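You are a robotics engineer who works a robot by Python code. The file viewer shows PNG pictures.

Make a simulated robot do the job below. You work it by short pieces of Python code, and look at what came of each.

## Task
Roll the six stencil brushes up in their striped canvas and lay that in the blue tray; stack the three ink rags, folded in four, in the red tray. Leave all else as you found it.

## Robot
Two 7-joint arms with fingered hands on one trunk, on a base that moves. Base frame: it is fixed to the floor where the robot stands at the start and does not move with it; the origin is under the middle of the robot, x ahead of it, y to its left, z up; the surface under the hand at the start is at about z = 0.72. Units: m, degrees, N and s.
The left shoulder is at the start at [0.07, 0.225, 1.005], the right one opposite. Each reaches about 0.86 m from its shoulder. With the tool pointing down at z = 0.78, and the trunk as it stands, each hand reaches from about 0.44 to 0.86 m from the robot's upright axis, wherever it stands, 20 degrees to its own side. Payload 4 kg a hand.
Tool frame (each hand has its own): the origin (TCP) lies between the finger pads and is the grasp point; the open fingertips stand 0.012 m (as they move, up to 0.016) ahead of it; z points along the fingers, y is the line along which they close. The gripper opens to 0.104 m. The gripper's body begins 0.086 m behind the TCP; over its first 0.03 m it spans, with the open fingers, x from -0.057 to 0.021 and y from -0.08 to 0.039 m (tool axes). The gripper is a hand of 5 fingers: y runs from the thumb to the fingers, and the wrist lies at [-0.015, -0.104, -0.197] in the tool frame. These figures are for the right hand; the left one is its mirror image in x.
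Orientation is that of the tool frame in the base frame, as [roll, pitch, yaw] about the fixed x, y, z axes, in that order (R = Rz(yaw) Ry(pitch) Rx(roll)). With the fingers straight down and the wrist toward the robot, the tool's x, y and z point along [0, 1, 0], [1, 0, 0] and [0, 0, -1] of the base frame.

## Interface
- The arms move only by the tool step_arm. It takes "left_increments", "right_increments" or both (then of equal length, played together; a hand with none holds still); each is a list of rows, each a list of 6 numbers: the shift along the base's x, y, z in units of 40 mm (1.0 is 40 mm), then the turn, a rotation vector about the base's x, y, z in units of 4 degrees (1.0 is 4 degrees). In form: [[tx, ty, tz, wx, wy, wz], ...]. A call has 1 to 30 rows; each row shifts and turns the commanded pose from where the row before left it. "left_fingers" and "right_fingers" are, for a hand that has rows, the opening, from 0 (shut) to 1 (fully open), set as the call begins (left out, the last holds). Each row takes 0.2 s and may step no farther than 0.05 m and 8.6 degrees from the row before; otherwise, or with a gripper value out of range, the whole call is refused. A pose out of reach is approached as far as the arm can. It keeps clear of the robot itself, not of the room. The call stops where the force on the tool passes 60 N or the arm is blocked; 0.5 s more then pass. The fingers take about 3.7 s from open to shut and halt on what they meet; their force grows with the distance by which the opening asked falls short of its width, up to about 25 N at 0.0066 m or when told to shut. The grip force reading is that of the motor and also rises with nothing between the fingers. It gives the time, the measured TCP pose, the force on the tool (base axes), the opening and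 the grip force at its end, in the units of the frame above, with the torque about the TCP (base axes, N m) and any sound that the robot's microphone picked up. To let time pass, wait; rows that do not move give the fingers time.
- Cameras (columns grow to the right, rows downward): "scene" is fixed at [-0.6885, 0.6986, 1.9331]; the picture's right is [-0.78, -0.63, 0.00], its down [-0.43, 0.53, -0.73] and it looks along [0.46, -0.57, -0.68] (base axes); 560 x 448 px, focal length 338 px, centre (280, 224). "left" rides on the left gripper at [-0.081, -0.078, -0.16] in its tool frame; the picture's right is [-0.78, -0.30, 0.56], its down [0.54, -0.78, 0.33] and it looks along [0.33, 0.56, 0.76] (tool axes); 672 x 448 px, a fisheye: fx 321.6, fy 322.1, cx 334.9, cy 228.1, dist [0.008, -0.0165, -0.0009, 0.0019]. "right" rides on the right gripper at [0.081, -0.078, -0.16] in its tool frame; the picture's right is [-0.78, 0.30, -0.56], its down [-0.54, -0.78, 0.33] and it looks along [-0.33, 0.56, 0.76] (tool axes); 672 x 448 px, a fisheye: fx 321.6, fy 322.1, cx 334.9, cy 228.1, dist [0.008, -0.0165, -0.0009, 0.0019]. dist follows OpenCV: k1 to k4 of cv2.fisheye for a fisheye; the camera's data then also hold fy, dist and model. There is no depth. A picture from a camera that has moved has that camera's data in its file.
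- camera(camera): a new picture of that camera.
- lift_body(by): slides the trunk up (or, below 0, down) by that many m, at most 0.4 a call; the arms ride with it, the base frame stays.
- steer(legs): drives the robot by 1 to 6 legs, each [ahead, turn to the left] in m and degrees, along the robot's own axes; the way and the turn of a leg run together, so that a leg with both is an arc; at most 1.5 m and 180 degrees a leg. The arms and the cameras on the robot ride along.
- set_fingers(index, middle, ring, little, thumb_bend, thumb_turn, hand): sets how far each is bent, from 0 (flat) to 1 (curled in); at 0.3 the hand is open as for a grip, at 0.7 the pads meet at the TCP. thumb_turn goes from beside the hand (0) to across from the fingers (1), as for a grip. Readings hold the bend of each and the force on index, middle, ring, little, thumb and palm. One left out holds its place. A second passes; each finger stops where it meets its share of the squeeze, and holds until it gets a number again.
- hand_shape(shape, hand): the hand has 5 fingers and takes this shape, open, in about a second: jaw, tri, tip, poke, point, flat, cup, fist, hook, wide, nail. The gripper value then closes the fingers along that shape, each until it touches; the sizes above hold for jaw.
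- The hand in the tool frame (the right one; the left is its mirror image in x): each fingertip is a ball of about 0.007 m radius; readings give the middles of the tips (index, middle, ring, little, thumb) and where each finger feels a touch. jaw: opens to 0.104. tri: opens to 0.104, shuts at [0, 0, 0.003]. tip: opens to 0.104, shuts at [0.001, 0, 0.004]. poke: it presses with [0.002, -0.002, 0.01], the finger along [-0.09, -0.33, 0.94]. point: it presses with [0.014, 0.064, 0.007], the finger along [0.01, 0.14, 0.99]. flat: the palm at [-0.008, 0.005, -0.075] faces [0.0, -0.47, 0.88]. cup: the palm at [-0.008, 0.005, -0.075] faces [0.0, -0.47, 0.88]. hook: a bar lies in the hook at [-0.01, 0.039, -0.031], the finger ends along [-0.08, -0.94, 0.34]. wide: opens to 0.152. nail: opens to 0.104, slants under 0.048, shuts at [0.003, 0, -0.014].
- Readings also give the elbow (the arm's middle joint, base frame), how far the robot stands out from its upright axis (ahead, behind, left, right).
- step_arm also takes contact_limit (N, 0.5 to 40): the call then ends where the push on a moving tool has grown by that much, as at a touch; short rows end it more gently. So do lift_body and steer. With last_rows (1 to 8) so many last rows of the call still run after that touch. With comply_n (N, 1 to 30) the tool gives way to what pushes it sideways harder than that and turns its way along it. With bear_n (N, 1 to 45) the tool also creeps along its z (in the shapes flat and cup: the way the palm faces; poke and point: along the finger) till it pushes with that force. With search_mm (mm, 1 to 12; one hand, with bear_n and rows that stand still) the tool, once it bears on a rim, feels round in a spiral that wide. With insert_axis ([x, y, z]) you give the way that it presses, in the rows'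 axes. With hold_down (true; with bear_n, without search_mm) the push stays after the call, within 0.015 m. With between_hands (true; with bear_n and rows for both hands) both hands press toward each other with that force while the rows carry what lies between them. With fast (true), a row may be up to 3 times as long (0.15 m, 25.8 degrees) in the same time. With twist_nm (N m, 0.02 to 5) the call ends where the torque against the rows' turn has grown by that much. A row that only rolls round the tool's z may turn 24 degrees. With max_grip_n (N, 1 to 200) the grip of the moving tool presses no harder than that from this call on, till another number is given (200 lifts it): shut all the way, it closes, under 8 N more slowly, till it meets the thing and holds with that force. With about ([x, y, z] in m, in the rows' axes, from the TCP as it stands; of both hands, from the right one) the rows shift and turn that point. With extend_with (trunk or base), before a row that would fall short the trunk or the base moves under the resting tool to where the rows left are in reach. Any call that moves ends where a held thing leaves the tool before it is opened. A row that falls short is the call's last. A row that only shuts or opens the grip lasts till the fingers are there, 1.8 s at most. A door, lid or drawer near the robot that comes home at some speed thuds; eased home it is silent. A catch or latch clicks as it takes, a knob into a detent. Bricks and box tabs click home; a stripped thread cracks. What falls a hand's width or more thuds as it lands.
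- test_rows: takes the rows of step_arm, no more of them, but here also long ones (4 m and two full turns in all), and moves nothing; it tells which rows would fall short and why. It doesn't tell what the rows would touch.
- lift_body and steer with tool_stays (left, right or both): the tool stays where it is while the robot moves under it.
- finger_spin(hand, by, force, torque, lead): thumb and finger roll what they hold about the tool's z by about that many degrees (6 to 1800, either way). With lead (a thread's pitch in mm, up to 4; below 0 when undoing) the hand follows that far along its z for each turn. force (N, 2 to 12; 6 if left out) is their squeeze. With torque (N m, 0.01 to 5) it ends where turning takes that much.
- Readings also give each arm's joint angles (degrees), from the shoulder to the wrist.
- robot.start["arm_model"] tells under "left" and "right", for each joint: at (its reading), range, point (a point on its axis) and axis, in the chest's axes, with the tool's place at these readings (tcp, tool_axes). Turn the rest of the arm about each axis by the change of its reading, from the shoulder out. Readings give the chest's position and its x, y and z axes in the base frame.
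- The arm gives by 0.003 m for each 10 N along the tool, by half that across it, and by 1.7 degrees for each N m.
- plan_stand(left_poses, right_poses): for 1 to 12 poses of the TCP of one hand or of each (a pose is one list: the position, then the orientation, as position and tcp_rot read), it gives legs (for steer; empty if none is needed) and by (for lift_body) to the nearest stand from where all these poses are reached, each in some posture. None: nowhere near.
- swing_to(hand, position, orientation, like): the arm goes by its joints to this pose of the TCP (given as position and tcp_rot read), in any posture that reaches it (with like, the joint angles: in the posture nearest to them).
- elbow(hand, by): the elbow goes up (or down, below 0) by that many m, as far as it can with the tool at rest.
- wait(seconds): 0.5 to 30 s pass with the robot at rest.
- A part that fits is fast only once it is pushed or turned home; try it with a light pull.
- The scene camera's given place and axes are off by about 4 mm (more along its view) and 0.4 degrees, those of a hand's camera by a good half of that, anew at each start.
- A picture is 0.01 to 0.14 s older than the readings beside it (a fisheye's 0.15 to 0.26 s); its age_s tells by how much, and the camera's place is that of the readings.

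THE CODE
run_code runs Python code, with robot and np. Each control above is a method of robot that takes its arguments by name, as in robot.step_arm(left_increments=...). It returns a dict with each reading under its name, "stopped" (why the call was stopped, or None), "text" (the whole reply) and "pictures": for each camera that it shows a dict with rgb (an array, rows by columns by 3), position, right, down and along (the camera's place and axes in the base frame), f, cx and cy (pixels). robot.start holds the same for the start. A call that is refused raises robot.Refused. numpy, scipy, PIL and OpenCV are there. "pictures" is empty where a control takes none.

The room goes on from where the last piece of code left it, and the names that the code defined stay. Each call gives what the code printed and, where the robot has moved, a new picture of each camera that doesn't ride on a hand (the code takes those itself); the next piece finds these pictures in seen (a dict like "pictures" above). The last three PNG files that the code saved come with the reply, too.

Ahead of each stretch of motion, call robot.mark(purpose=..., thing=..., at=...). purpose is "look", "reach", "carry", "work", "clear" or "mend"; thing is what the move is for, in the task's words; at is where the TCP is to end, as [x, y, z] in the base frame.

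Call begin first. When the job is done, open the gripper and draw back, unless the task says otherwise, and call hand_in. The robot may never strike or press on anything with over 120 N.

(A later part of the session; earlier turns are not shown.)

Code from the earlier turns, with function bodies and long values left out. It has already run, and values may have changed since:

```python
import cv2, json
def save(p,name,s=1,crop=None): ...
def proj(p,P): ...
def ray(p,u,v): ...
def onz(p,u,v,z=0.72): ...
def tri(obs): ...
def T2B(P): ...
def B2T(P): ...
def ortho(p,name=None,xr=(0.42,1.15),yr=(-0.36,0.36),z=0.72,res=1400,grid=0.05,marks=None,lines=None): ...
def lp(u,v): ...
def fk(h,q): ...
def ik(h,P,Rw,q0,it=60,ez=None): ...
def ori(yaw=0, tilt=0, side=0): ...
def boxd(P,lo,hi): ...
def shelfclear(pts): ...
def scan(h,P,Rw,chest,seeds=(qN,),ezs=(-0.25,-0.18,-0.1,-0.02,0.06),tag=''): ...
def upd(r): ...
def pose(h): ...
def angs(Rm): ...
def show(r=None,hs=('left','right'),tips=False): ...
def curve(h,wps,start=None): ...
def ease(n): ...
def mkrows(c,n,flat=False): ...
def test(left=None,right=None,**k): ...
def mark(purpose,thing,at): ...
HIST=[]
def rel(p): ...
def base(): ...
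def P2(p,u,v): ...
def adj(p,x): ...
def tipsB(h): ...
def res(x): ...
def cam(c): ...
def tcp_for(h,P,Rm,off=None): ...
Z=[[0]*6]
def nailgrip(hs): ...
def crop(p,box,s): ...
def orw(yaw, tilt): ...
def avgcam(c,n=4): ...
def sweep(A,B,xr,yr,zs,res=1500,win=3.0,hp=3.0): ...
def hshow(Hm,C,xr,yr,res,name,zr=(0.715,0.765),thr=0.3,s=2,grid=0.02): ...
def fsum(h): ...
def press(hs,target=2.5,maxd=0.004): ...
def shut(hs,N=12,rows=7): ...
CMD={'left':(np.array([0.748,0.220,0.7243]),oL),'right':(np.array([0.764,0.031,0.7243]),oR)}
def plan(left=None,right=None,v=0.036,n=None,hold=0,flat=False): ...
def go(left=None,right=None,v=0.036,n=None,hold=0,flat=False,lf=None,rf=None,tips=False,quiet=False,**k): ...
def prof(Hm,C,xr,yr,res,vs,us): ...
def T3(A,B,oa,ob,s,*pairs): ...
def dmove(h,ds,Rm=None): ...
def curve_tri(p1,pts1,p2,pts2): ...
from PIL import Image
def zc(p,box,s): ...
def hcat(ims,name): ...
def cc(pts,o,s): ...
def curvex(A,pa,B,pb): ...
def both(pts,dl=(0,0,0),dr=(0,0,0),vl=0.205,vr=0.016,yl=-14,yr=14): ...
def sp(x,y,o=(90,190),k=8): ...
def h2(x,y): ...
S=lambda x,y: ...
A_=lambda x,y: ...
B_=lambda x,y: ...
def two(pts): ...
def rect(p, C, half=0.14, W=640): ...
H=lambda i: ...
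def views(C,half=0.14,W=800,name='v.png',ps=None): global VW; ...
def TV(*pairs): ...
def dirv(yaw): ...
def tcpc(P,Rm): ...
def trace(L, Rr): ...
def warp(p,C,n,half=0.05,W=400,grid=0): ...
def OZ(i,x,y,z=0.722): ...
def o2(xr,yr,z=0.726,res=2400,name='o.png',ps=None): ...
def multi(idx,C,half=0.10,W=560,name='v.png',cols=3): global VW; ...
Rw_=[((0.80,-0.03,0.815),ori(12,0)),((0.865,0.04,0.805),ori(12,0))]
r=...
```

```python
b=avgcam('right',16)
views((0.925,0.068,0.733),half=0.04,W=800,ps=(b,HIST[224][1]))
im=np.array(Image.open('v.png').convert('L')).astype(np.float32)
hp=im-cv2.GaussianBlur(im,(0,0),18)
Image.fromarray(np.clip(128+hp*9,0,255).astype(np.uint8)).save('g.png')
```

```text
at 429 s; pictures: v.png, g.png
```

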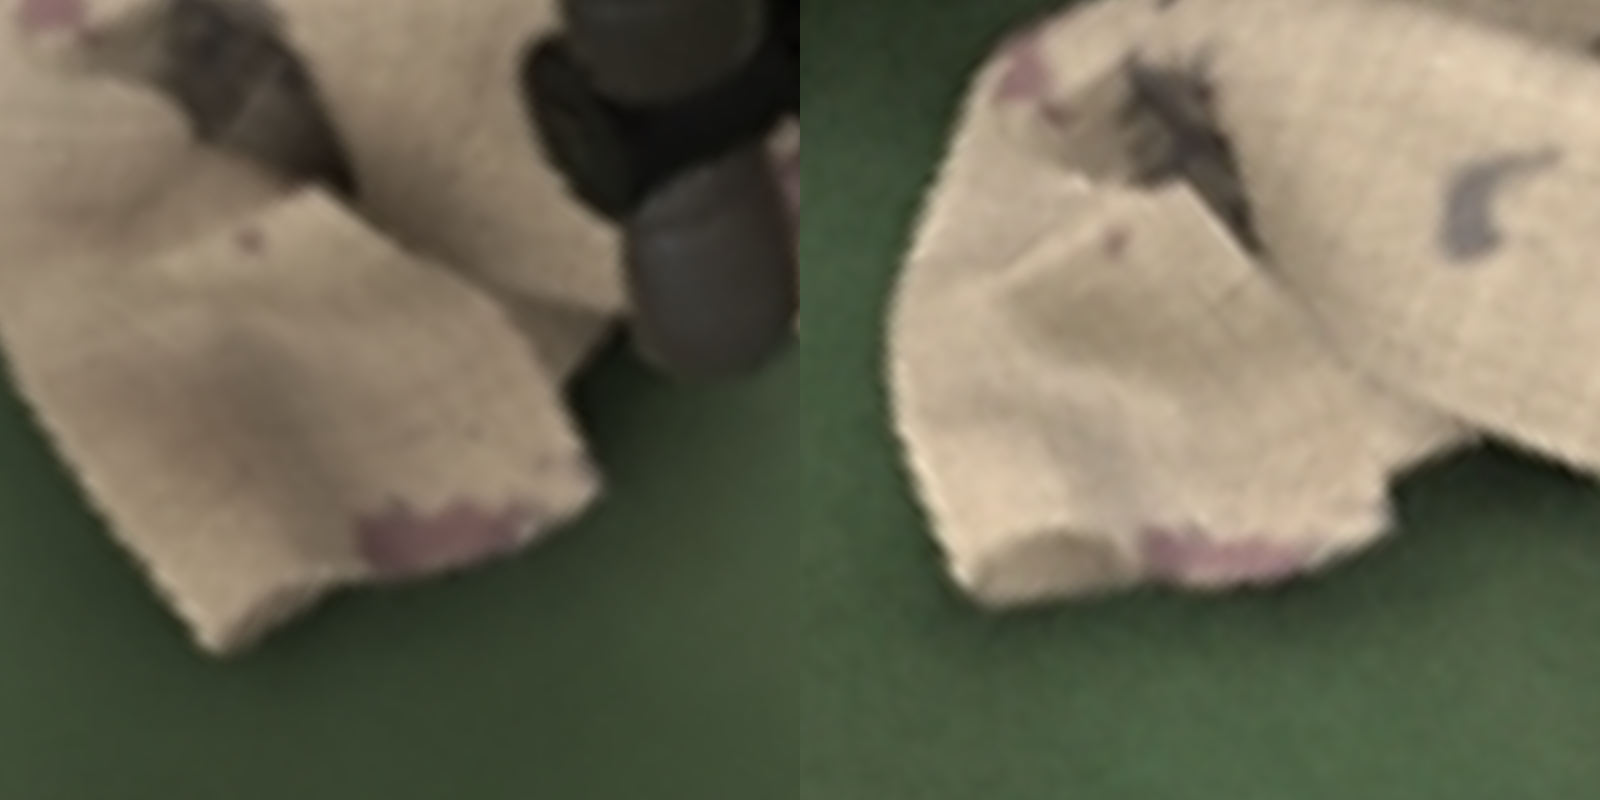

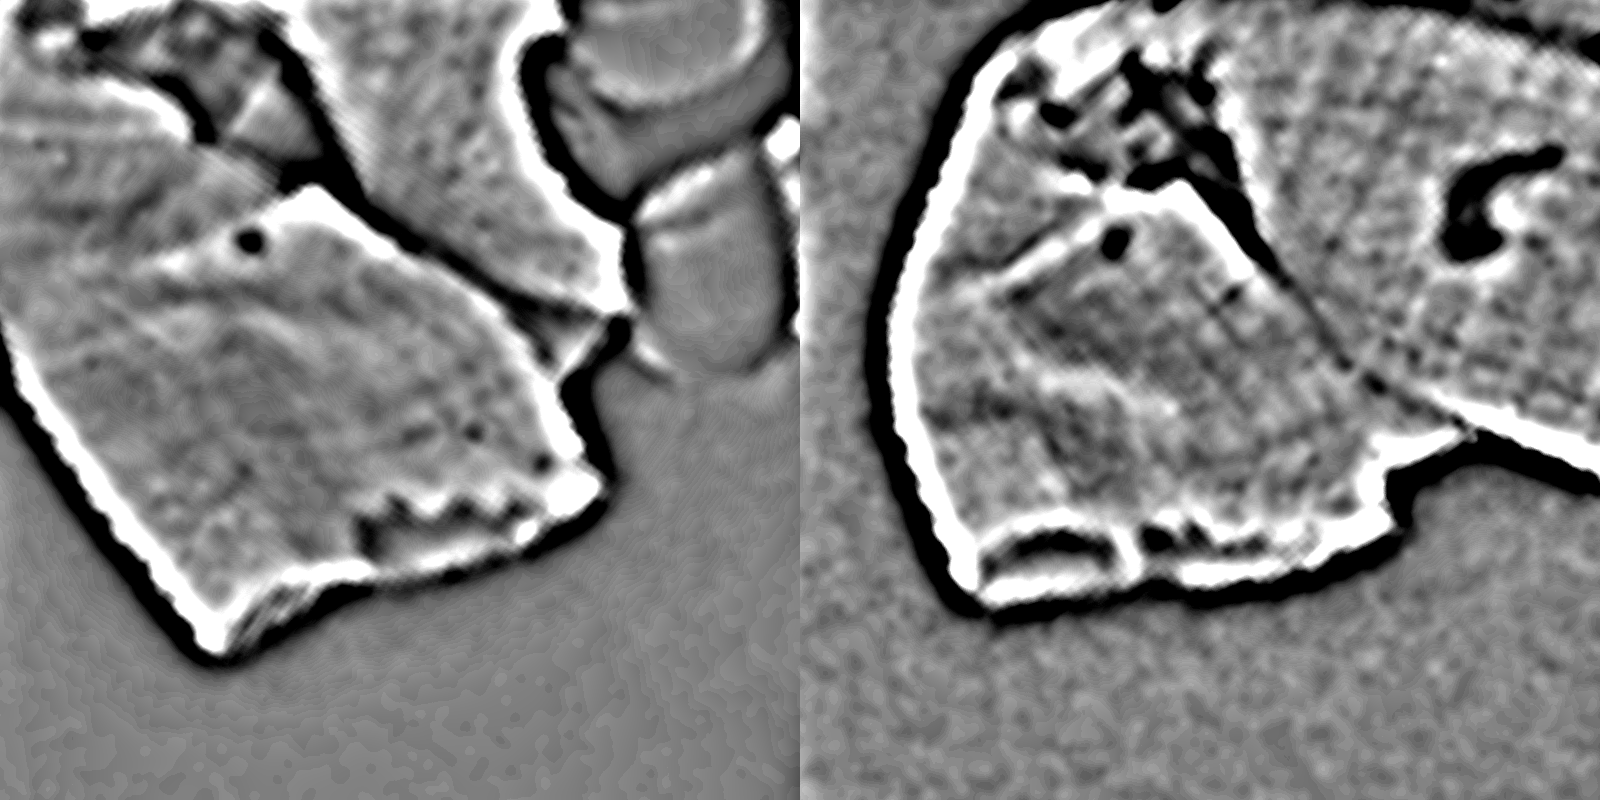

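```python
Rm=ori(18,0)
Pw=np.array([0.932,0.068,0.7405])
Rw_=[((0.915,0.061,0.785),ori(16,0)),((0.931,0.067,0.768),Rm),(Pw,Rm)]
r=test(right=Rw_,v=0.025)
if 'every row is in reach' in r['text']:
    mark('reach','white ink rag, corner',Pw)
    r=go(right=Rw_,v=0.025,tips=True)
    a=cam('left'); b=cam('right')
    views((0.93,0.07,0.74),half=0.06,W=800)
```

```text
6 rows: every row is in reach
right [0.9315 0.0682 0.7403] [17.9  0.2  0. ] F [1.3, 0.5, 0.5] w 0.0319 gf 0.0 [0.1, 0.0, 0.1, 0.1, 0.1, 0.0] q [  74    7  -90   61 -130   52 -132] elb [ 0.64 -0.21  0.99]
   tips [[0.0085, 0.0222, 0.0037], [-0.0091, 0.0216, 0.0035], [-0.0248, -0.0075, -0.0558], [-0.0358, -0.0084, -0.0619], [-0.0003, -0.0237, 0.0032]] [0.58, 0.59, 0.95, 0.96, 0.58, 1.0]
t 430.4
at 431 s; pictures: scene, v.png
```

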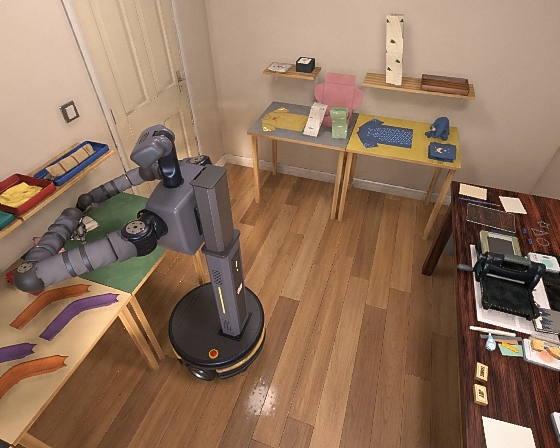

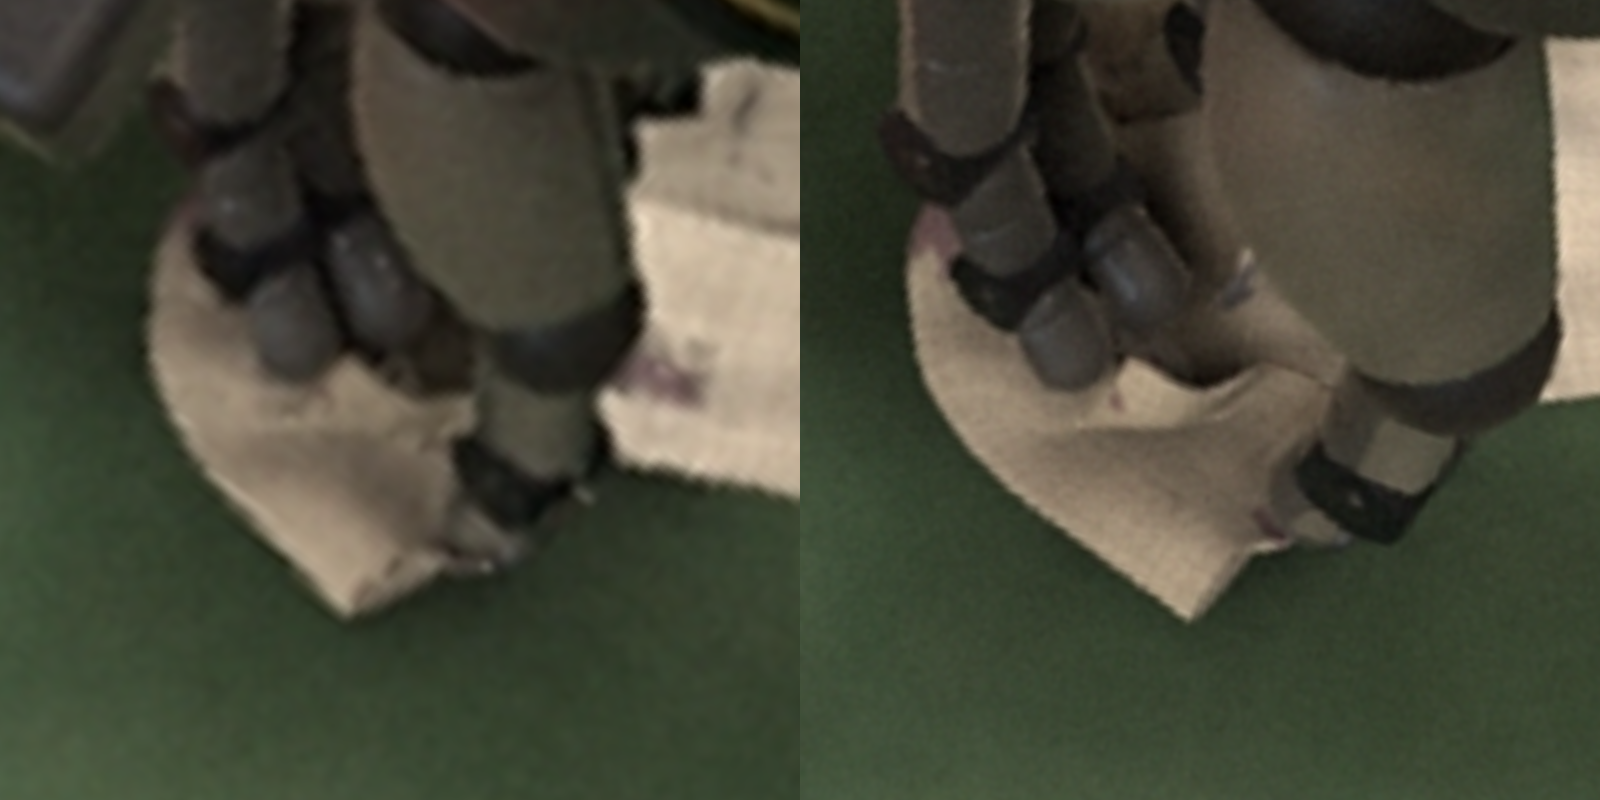

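```python
shut(['right'],12,7)
a=cam('left'); b=cam('right')
views((0.93,0.07,0.74),half=0.06,W=800)
```

```text
right [0.9316 0.0679 0.7405] [17.8  0.2 -0. ] F [0.9, 0.0, 0.3] w 0.0 gf 12.1 [0.0, 0.1, 0.0, 0.0, 0.0, 0.0] q [  74    7  -90   61 -130   52 -132] elb [ 0.64 -0.21  0.99]
   tips [[0.0089, 0.002, 0.0037], [-0.0131, -0.0015, 0.0041], [-0.0249, -0.0073, -0.0617], [-0.0357, -0.0082, -0.0668], [-0.0012, -0.0064, 0.0032]] [0.7, 0.72, 1.0, 1.0, 0.7, 1.0]
t 433.2
at 433 s; pictures: scene, v.png
```

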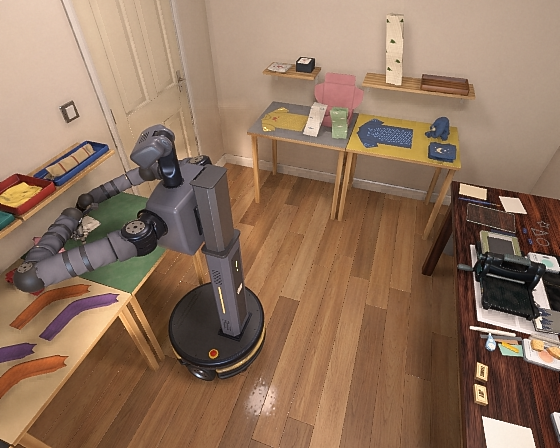

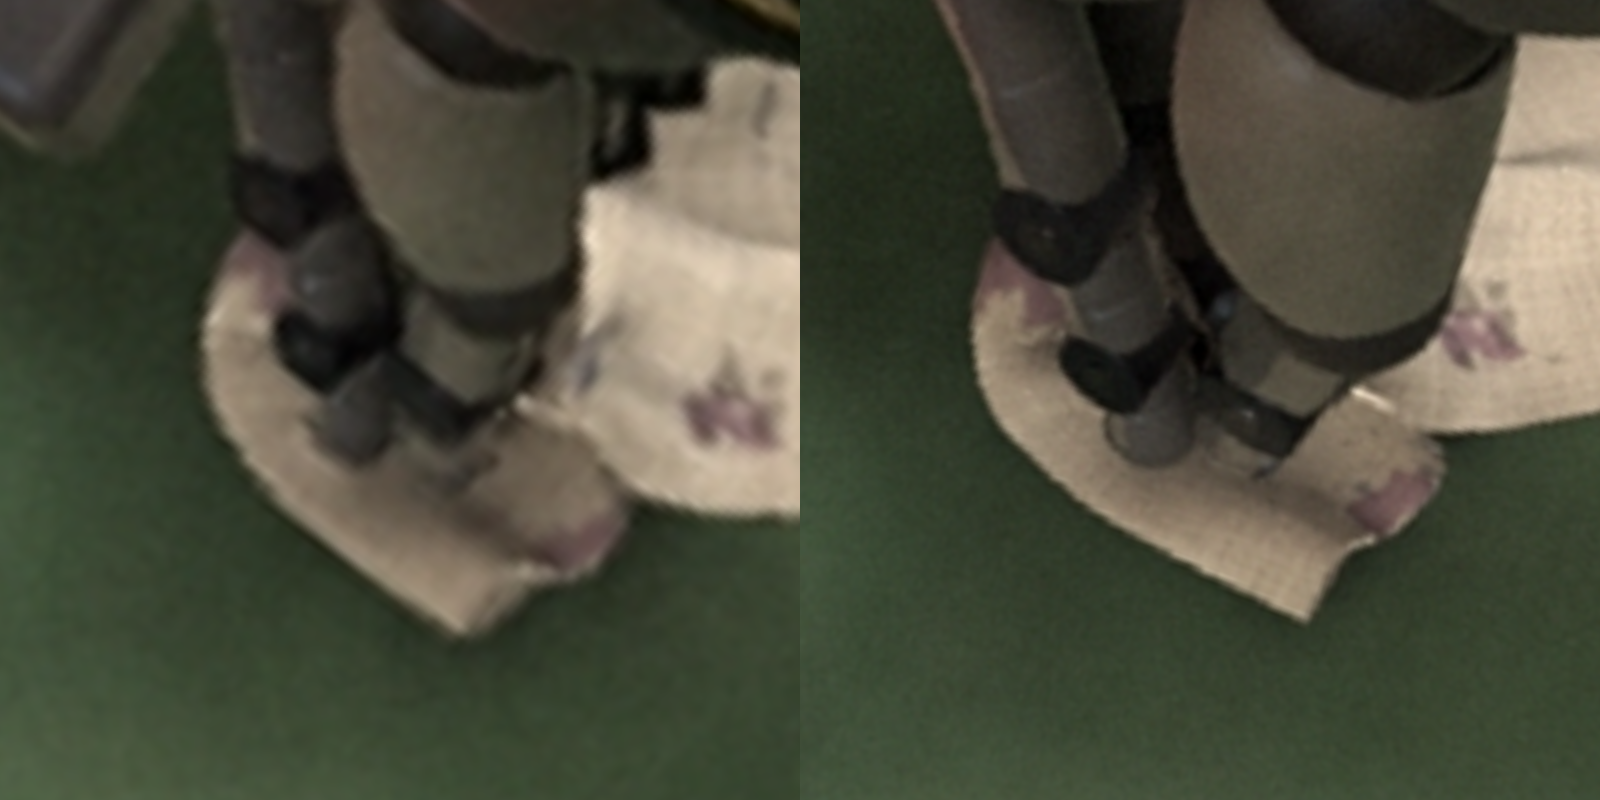

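```python
Rw_=[((0.915,0.058,0.758),ori(16,0)),((0.865,0.025,0.785),ori(12,0))]
mark('carry','white ink rag, out from under the shelf',Rw_[-1][0])
r=go(right=Rw_,v=0.025,tips=True)
a=cam('left'); b=cam('right')
views((0.90,0.04,0.75),half=0.10,W=800)
```

```text
right [0.8644 0.0251 0.7851] [12.5 -0.1 -0.1] F [1.1, 0.7, -1.3] w 0.0 gf 12.4 [0.0, 0.0, 0.0, 0.0, 0.0, 0.0] q [  76   21  -90   89 -135   66 -116] elb [ 0.63 -0.29  1.01]
   tips [[0.0089, 0.002, 0.0037], [-0.0131, -0.0015, 0.0041], [-0.0251, -0.0048, -0.0649], [-0.0369, -0.0055, -0.0704], [-0.0012, -0.0064, 0.0032]] [0.7, 0.72, 1.0, 1.0, 0.7, 1.0]
t 434.6
at 435 s; pictures: scene, v.png
```

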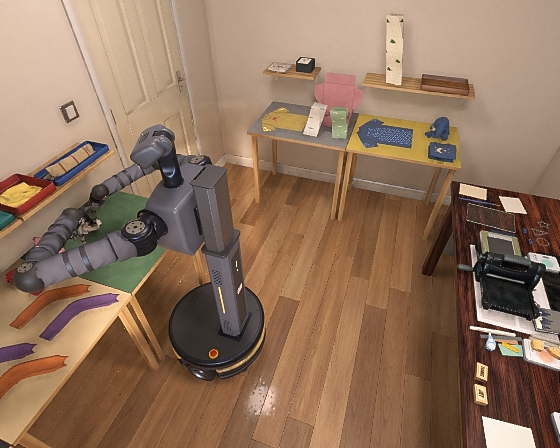

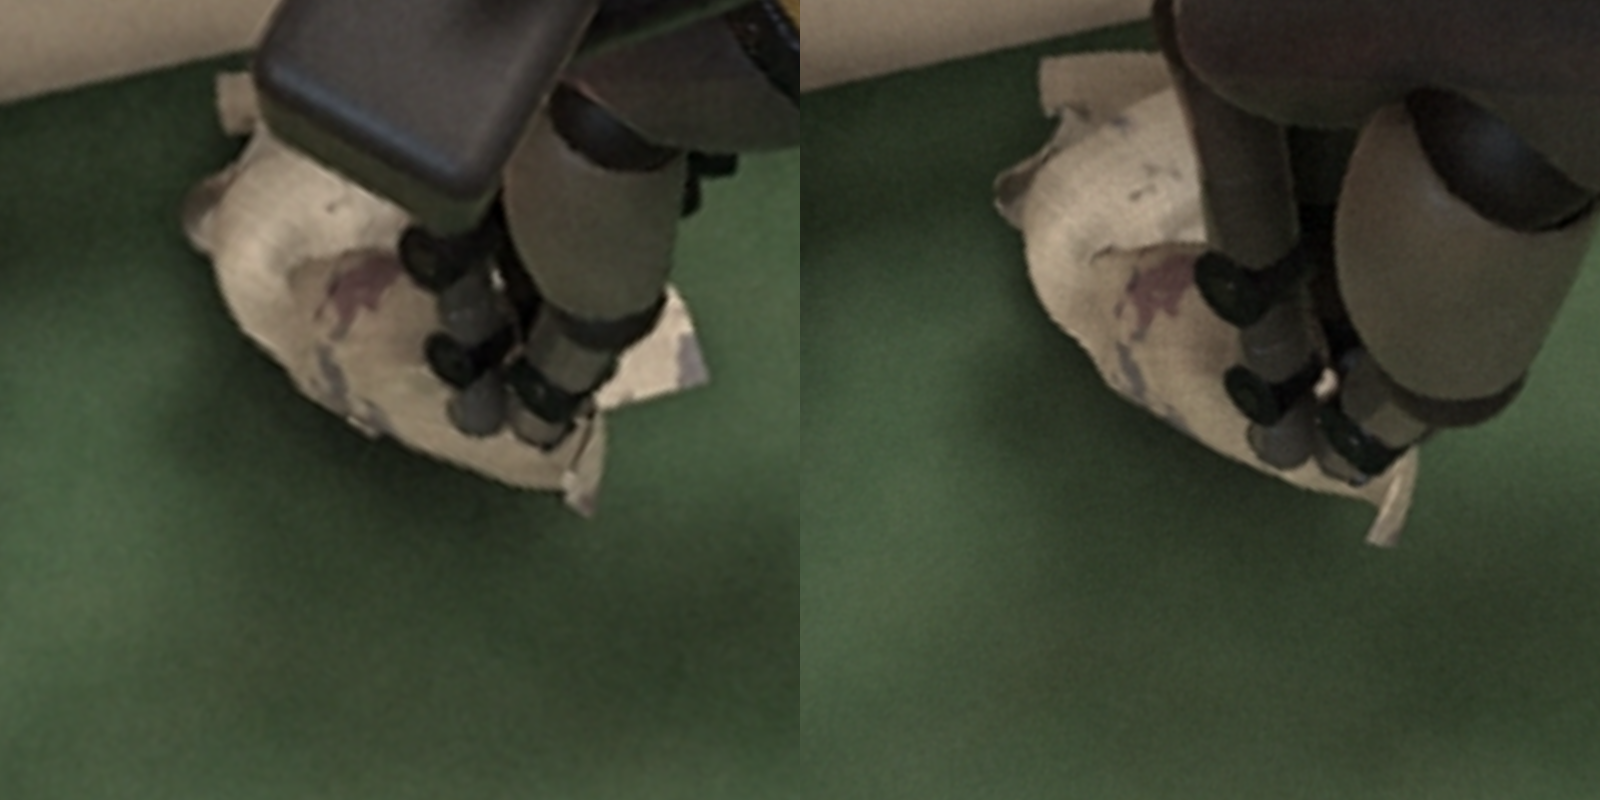

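```python
Rw_=[((0.80,-0.035,0.865),ori(10,-1)),((0.755,-0.09,0.96),ori(10,-4)),((0.745,-0.12,1.04),ori(10,-6))]
Lw=[((0.745,0.15,0.872),ori(-35,4,-8)),((0.735,0.07,0.87),ori(-65,12,-22))]
r=test(left=Lw,right=Rw_,v=0.028)
if 'every row is in reach' in r['text']:
    mark('work','white ink rag, let it hang open',Rw_[-1][0])
    r=go(left=Lw,right=Rw_,v=0.028,hold=2)
    a=cam('left'); b=cam('right')
    views((0.74,-0.11,0.88),half=0.18,W=800)
```

```text
14 rows: every row is in reach
left [0.7349 0.0692 0.8695] [-65.1  12.2 -22.2] F [1.4, 1.9, -1.0] w 0.0357 gf 0.1 [0.0, 0.0, 0.0, 0.1, 0.0, 0.0] q [ 78  46 -86 102 117 -44 -19] elb [0.57 0.48 1.04]
right [ 0.746  -0.12    1.0399] [ 9.8 -5.7  0. ] F [1.0, -0.1, -1.3] w 0.0 gf 12.4 [0.0, 0.0, 0.0, 0.0, 0.1, 0.0] q [ 100   47  -72  115  -99   94 -123] elb [ 0.56 -0.42  1.14]
t 438.0
at 439 s; pictures: scene, v.png
```

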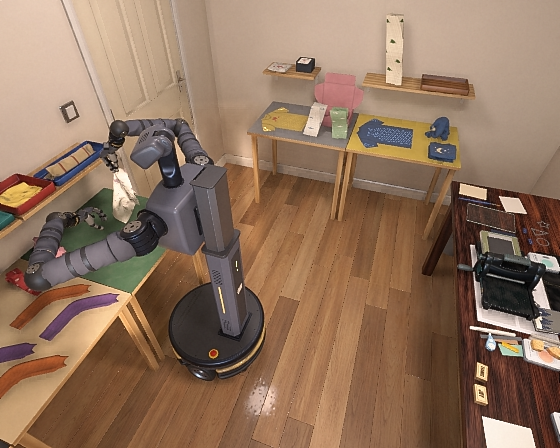

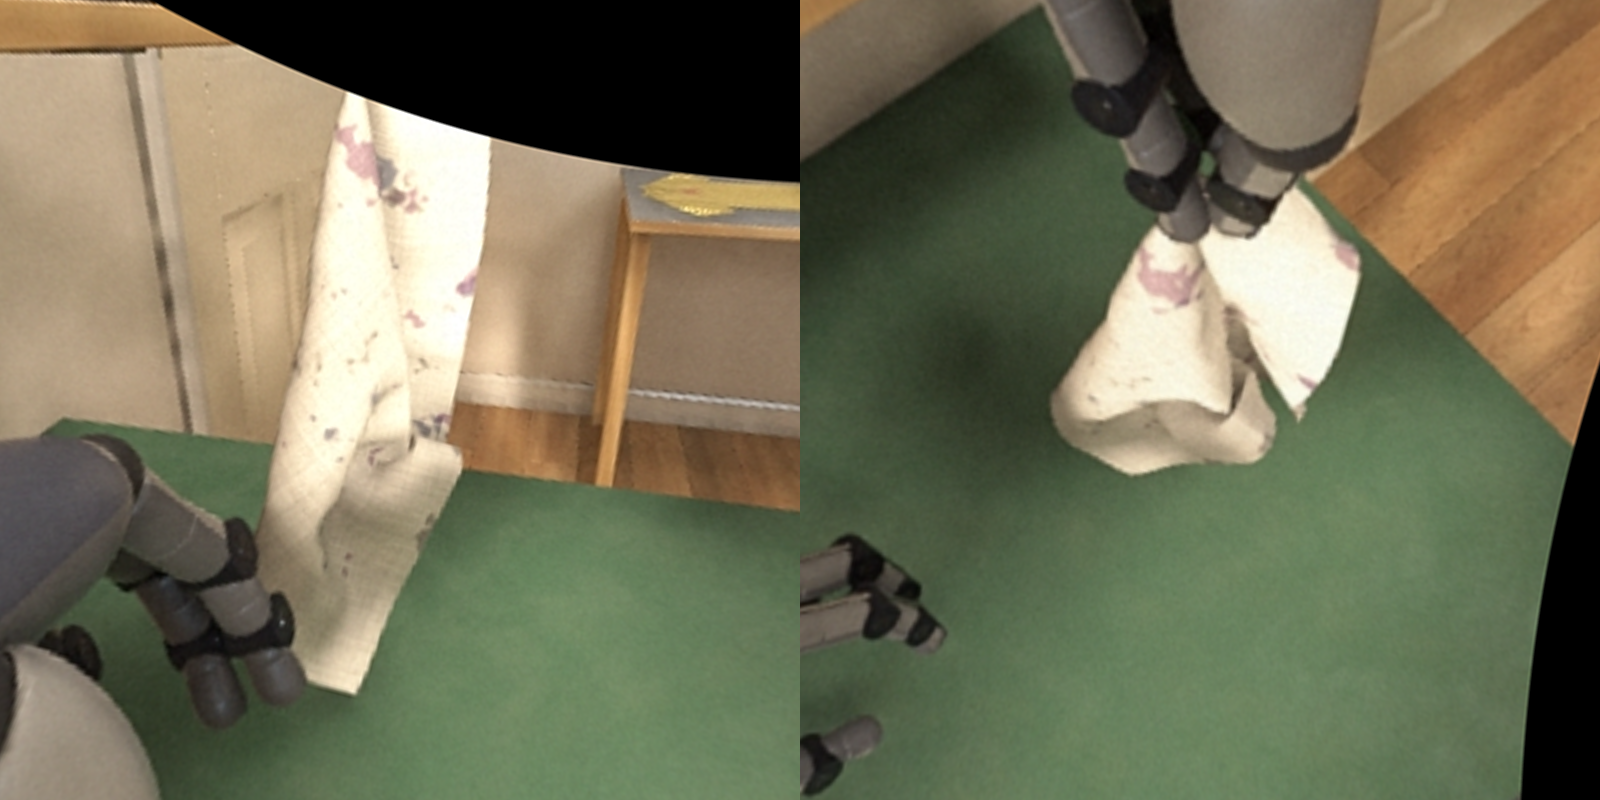

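```python
a=cam('left'); b=cam('right'); s=cam('scene')
views((0.73,-0.125,0.87),half=0.11,W=800)
im=np.array(Image.open('v.png')).astype(float)/255
Image.fromarray((im**2.2*255).astype(np.uint8)).save('v.png')
save(s,'s.png',8,crop=(80,130,170,240))
save(b,'b.png',4,crop=(200,200,420,400))
```

```text
at 442 s; pictures: v.png, s.png, b.png
```

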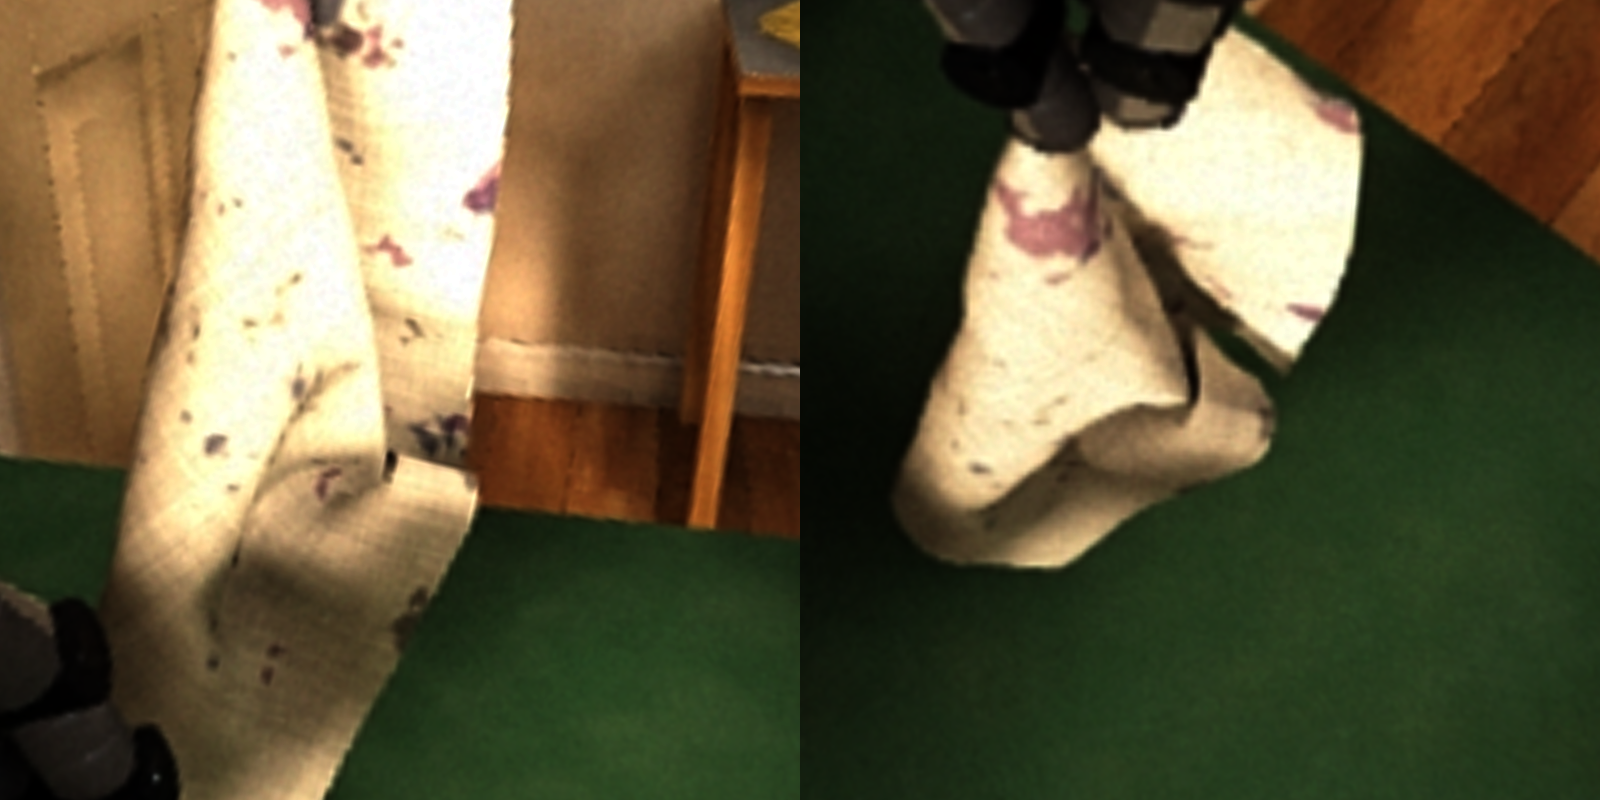

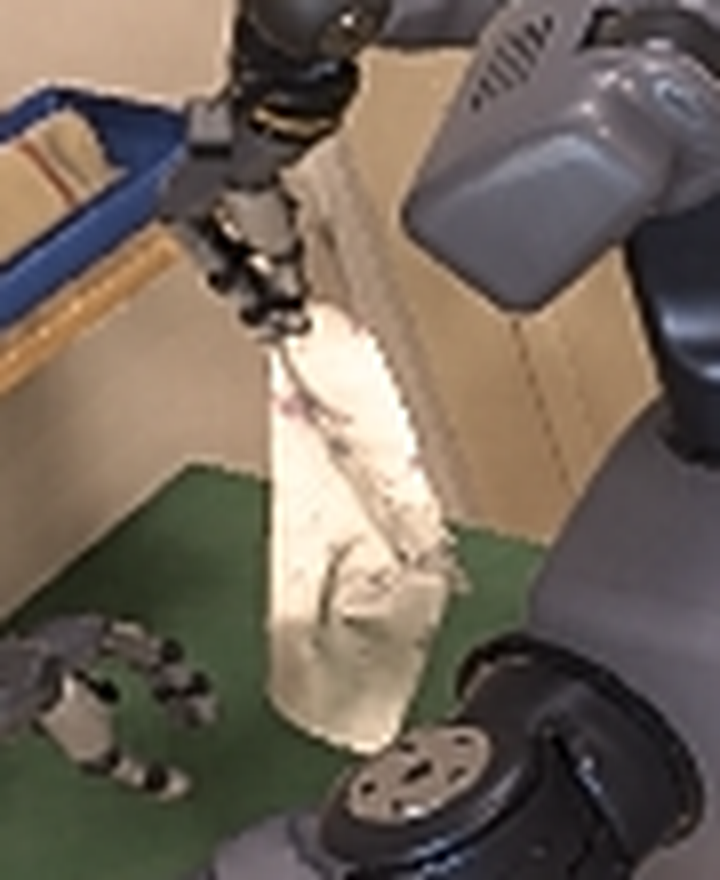

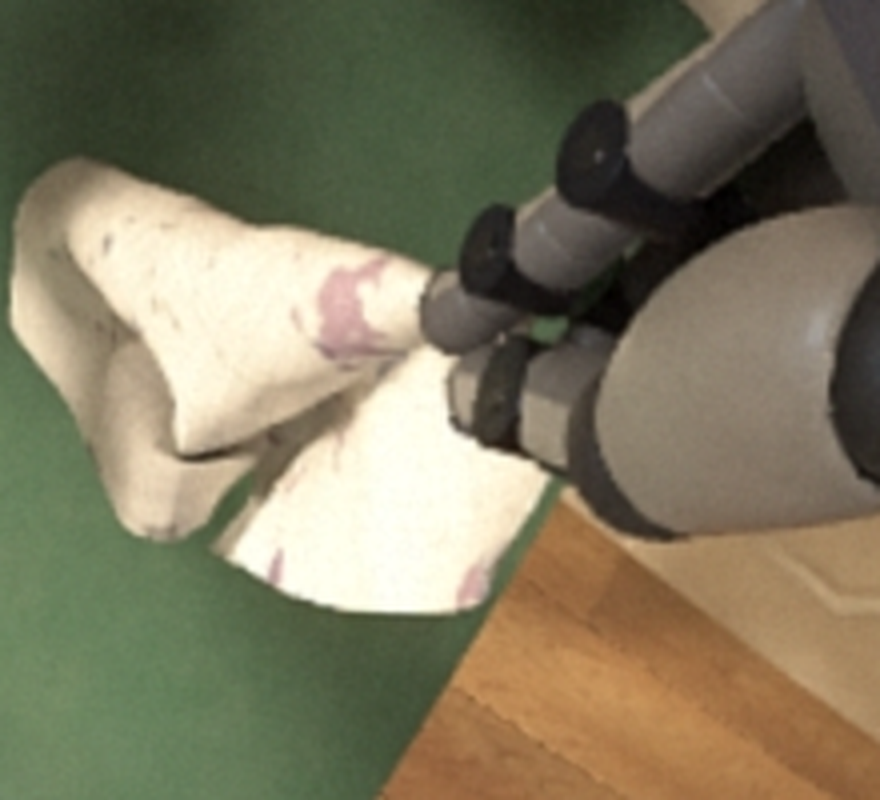

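```python
o=TV(('purple2',485,190,1305,312),('C?',467,470,1285,375),('pink',388,250,1222,292),('foldtip',477,485,1268,420),('kink',388,475,1190,402),('spot',214,444,978,468),('edge',415,605,1185,490),('purpleBig',290,8,1055,225))
def sc(x,y): return (s,80+x/8,130+y/8)
def rb(x,y): return (b,200+x/4,200+y/4)
for k,ob in (('A',[sc(368,330),rb(490,600)]),('A2',[sc(330,303),rb(545,480)]),('C',[sc(465,590),rb(215,552)]),('D',[sc(372,755),rb(14,320)])):
    X,e=tri(ob);print(k,np.round(B2T(X),4),e)
print(pose('right')[0])
```

```text
purple2 [ 0.7126 -0.1454  0.9246] [-1.9  0.1]
C? [ 0.718  -0.1563  0.8308] [-2.9  0.1]
pink [ 0.7366 -0.1423  0.9068] [-0.1 -0. ]
foldtip [ 0.7128 -0.1406  0.8355] [-2.9  0.1]
kink [ 0.7353 -0.1286  0.8432] [-1.1  0. ]
spot [ 0.7626 -0.0711  0.8826] [ 1.8 -0.1]
edge [ 0.7242 -0.1121  0.8106] [-1.1  0. ]
purpleBig [ 0.7543 -0.1118  0.9759] [-1.7  0. ]
A [ 0.7136 -0.1433  1.0306] [array([ 0., -0.]), array([-0.1, -0.1])]
A2 [ 0.7263 -0.1322  1.0523] [array([-0.5,  0.2]), array([1.6, 3.9])]
C [ 0.725  -0.1591  0.819 ] [array([ 0.6, -0.3]), array([-0.9, -2.5])]
D [ 0.757  -0.0699  0.7411] [array([ 0.8, -0.2]), array([-0.3, -2.5])]
[ 0.74601375 -0.11997025  1.0399    ]
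at 442 s; pictures: none, as the robot has not moved
```

```python
Rw_=[((0.765,-0.10,0.965),ori(-5,-3)),((0.757,-0.122,0.87),ori(-16,0)),((0.742,-0.172,0.795),ori(-20,0)),((0.73,-0.225,0.742),ori(-20,0))]
r=test(right=Rw_,v=0.028)
if 'every row is in reach' in r['text']:
    mark('mend','white ink rag, set down to grip the corner itself',Rw_[-1][0])
    r=go(right=Rw_,v=0.028)
    a=cam('left'); b=cam('right')
    views((0.74,-0.16,0.735),half=0.13,W=800)
```

```text
15 rows: every row is in reach
right [ 0.7295 -0.2255  0.7418] [-19.9  -0.3  -0.3] F [0.6, -0.1, -0.4] w 0.0 gf 12.2 [0.0, 0.0, 0.0, 0.1, 0.0, 0.0] q [  70   61  -97  124 -150   77  -85] elb [ 0.49 -0.47  1.02]
t 445.6
at 446 s; pictures: scene, v.png
```

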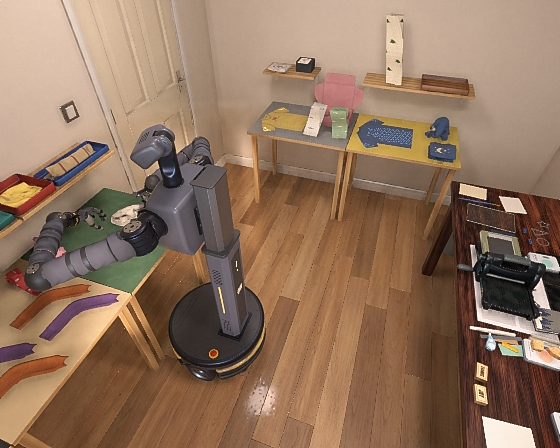

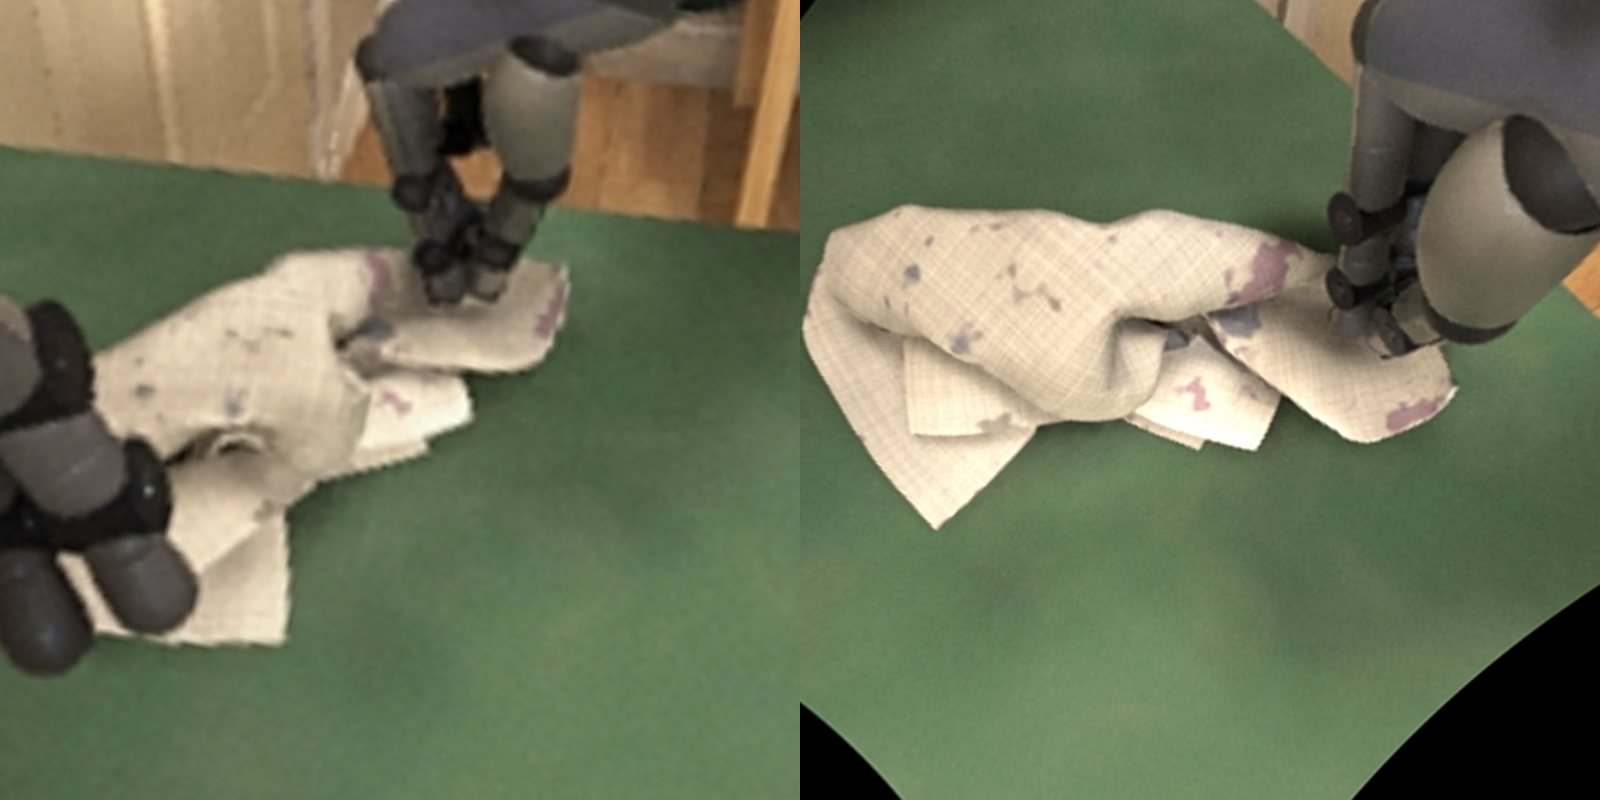

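```python
o=TV(('D',287,643,937,528),('A',567,268,1455,390))
D=OZ(1,937,528,0.722);e1=OZ(1,870,447,0.722);e2=OZ(1,1030,432,0.722);f1=OZ(1,912,433,0.728)
d1=(e1-D)/np.linalg.norm(e1-D);d2=(e2-D)/np.linalg.norm(e2-D);bis=(d1+d2)/np.linalg.norm(d1+d2);print(np.degrees(np.arctan2(bis[1],bis[0])),np.degrees(np.arccos(d1@d2)))
o2((0.64,0.84),(-0.28,0.0),z=0.722,res=3500,ps=(b,))
```

```text
D [ 0.7548 -0.0679  0.7203] [-0.7 -0.1]
A [ 0.6939 -0.2205  0.7513] [-0.4  0. ]
[ 0.755  -0.0684  0.722 ]
[ 0.7928 -0.0611  0.722 ]
[ 0.7671 -0.1084  0.722 ]
[ 0.786  -0.0764  0.728 ]
-31.13164262997259 84.18047324462452
at 446 s; pictures: o.png
```

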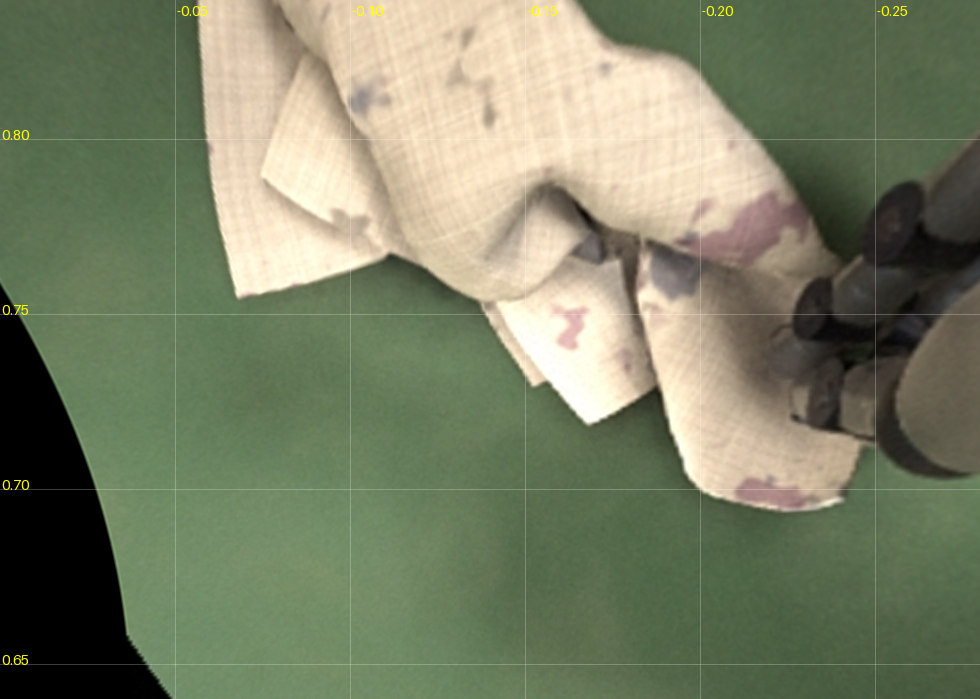

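```python
mark('mend','white ink rag, grip the corner itself',(0.705,-0.22,0.745))
r=robot.step_arm(right_increments=Z*2,right_fingers=0.16);upd(r)
r=go(right=[((0.729,-0.225,0.768),ori(-17,0)),((0.715,-0.222,0.79),ori(0,0))],v=0.025,rf=0.3)
a=avgcam('left'); b=avgcam('right')
views((0.71,-0.21,0.735),half=0.06,W=800)
```

```text
right [ 0.7157 -0.2217  0.79  ] [-0.1  0.2 -0. ] F [1.3, -1.1, -0.1] w 0.0314 gf 0.2 [0.0, 0.0, 0.1, 0.1, 0.0, 0.1] q [  75   70  -95  130 -142   64 -106] elb [ 0.45 -0.49  1.05]
t 448.7
at 449 s; pictures: scene, v.png
```

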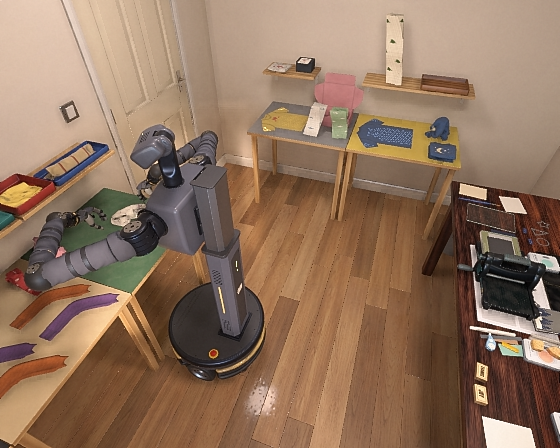

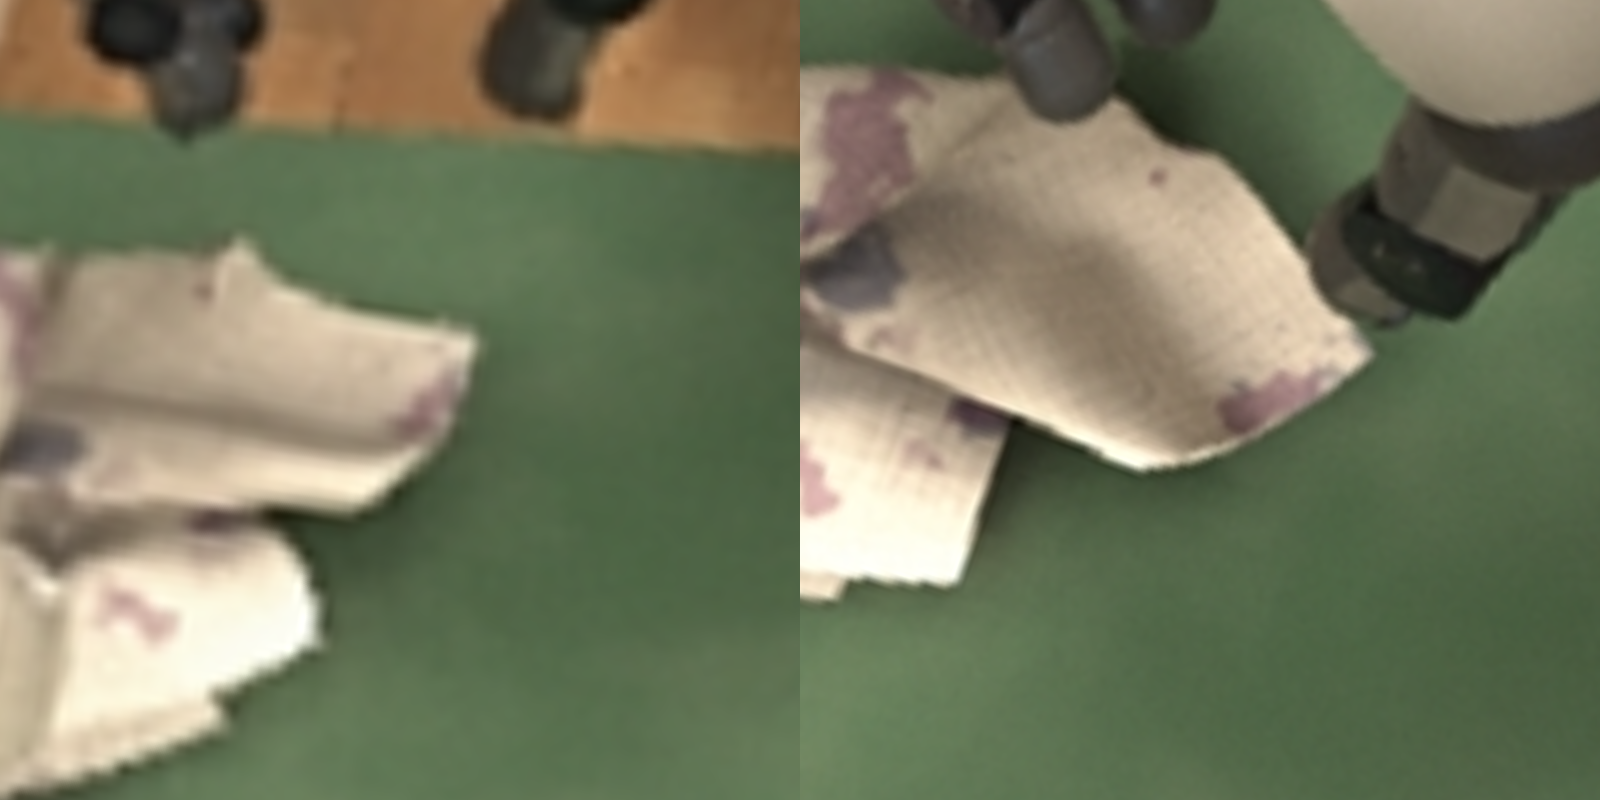

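```python
o=TV(('A',477,337,1374,353),('purple',425,410,1270,400),('bend',355,515,1140,467),('P',243,240,1215,155),('spot',205,290,1158,177),('blue',40,450,855,270),('e',350,310,1290,250),('pk',125,615,810,480),('cn',322,648,958,583))
```

```text
A [ 0.7003 -0.2386  0.7261] [0. 0.]
purple [ 0.7067 -0.2218  0.7238] [0.3 0.1]
bend [ 0.7147 -0.2006  0.7191] [0.9 0.3]
P [ 0.737  -0.2382  0.7425] [0.2 0.1]
spot [ 0.7422 -0.2308  0.7379] [0.1 0.1]
blue [ 0.7593 -0.1846  0.7417] [0.1 0.1]
e [ 0.7212 -0.2406  0.7289] [-0.3 -0.1]
pk [ 0.7423 -0.1599  0.7324] [1.  0.4]
cn [ 0.7167 -0.1666  0.7233] [0.2 0.1]
at 449 s; pictures: none, as the robot has not moved
```

```python
Rm=ori(30,-1.5)
Pw=np.array([0.7005,-0.2385,0.7255])+dirv(30)*0.0245
Rw_=[(Pw+[-0.002,0,0.03],ori(24,-1)),(Pw,Rm)]
r=test(right=Rw_,v=0.025)
if 'every row is in reach' in r['text']:
    mark('reach','white ink rag, corner',Pw)
    r=go(right=Rw_,v=0.025,hold=1)
    shut(['right'],12,7)
    a=cam('left'); b=cam('right')
    views((0.72,-0.22,0.735),half=0.06,W=800)
```

```text
8 rows: every row is in reach
right [ 0.7232 -0.2243  0.7321] [30.1 -0.6  0.2] F [0.2, 0.0, 14.1] w 0.032 gf 0.0 [0.1, 0.1, 0.0, 0.0, 0.0, 0.0] q [  73   71 -101  117 -127   36 -148] elb [ 0.44 -0.5   1.05]
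t 451.0
right [ 0.7222 -0.2252  0.7327] [30.2 -1.   0.2] F [-0.5, -1.9, 16.6] w 0.0 gf 8.4 [0.1, 0.0, 0.0, 0.0, 1.4, 0.0] q [  73   71 -101  117 -127   36 -149] elb [ 0.44 -0.5   1.05]
   tips [[0.0077, 0.0179, 0.0038], [-0.0082, 0.0068, 0.0043], [-0.0248, -0.0072, -0.0549], [-0.037, -0.009, -0.0624], [-0.0005, -0.0046, 0.0047]] [0.62, 0.7, 0.95, 0.96, 0.32, 1.0]
t 452.9
at 453 s; pictures: scene, v.png
```

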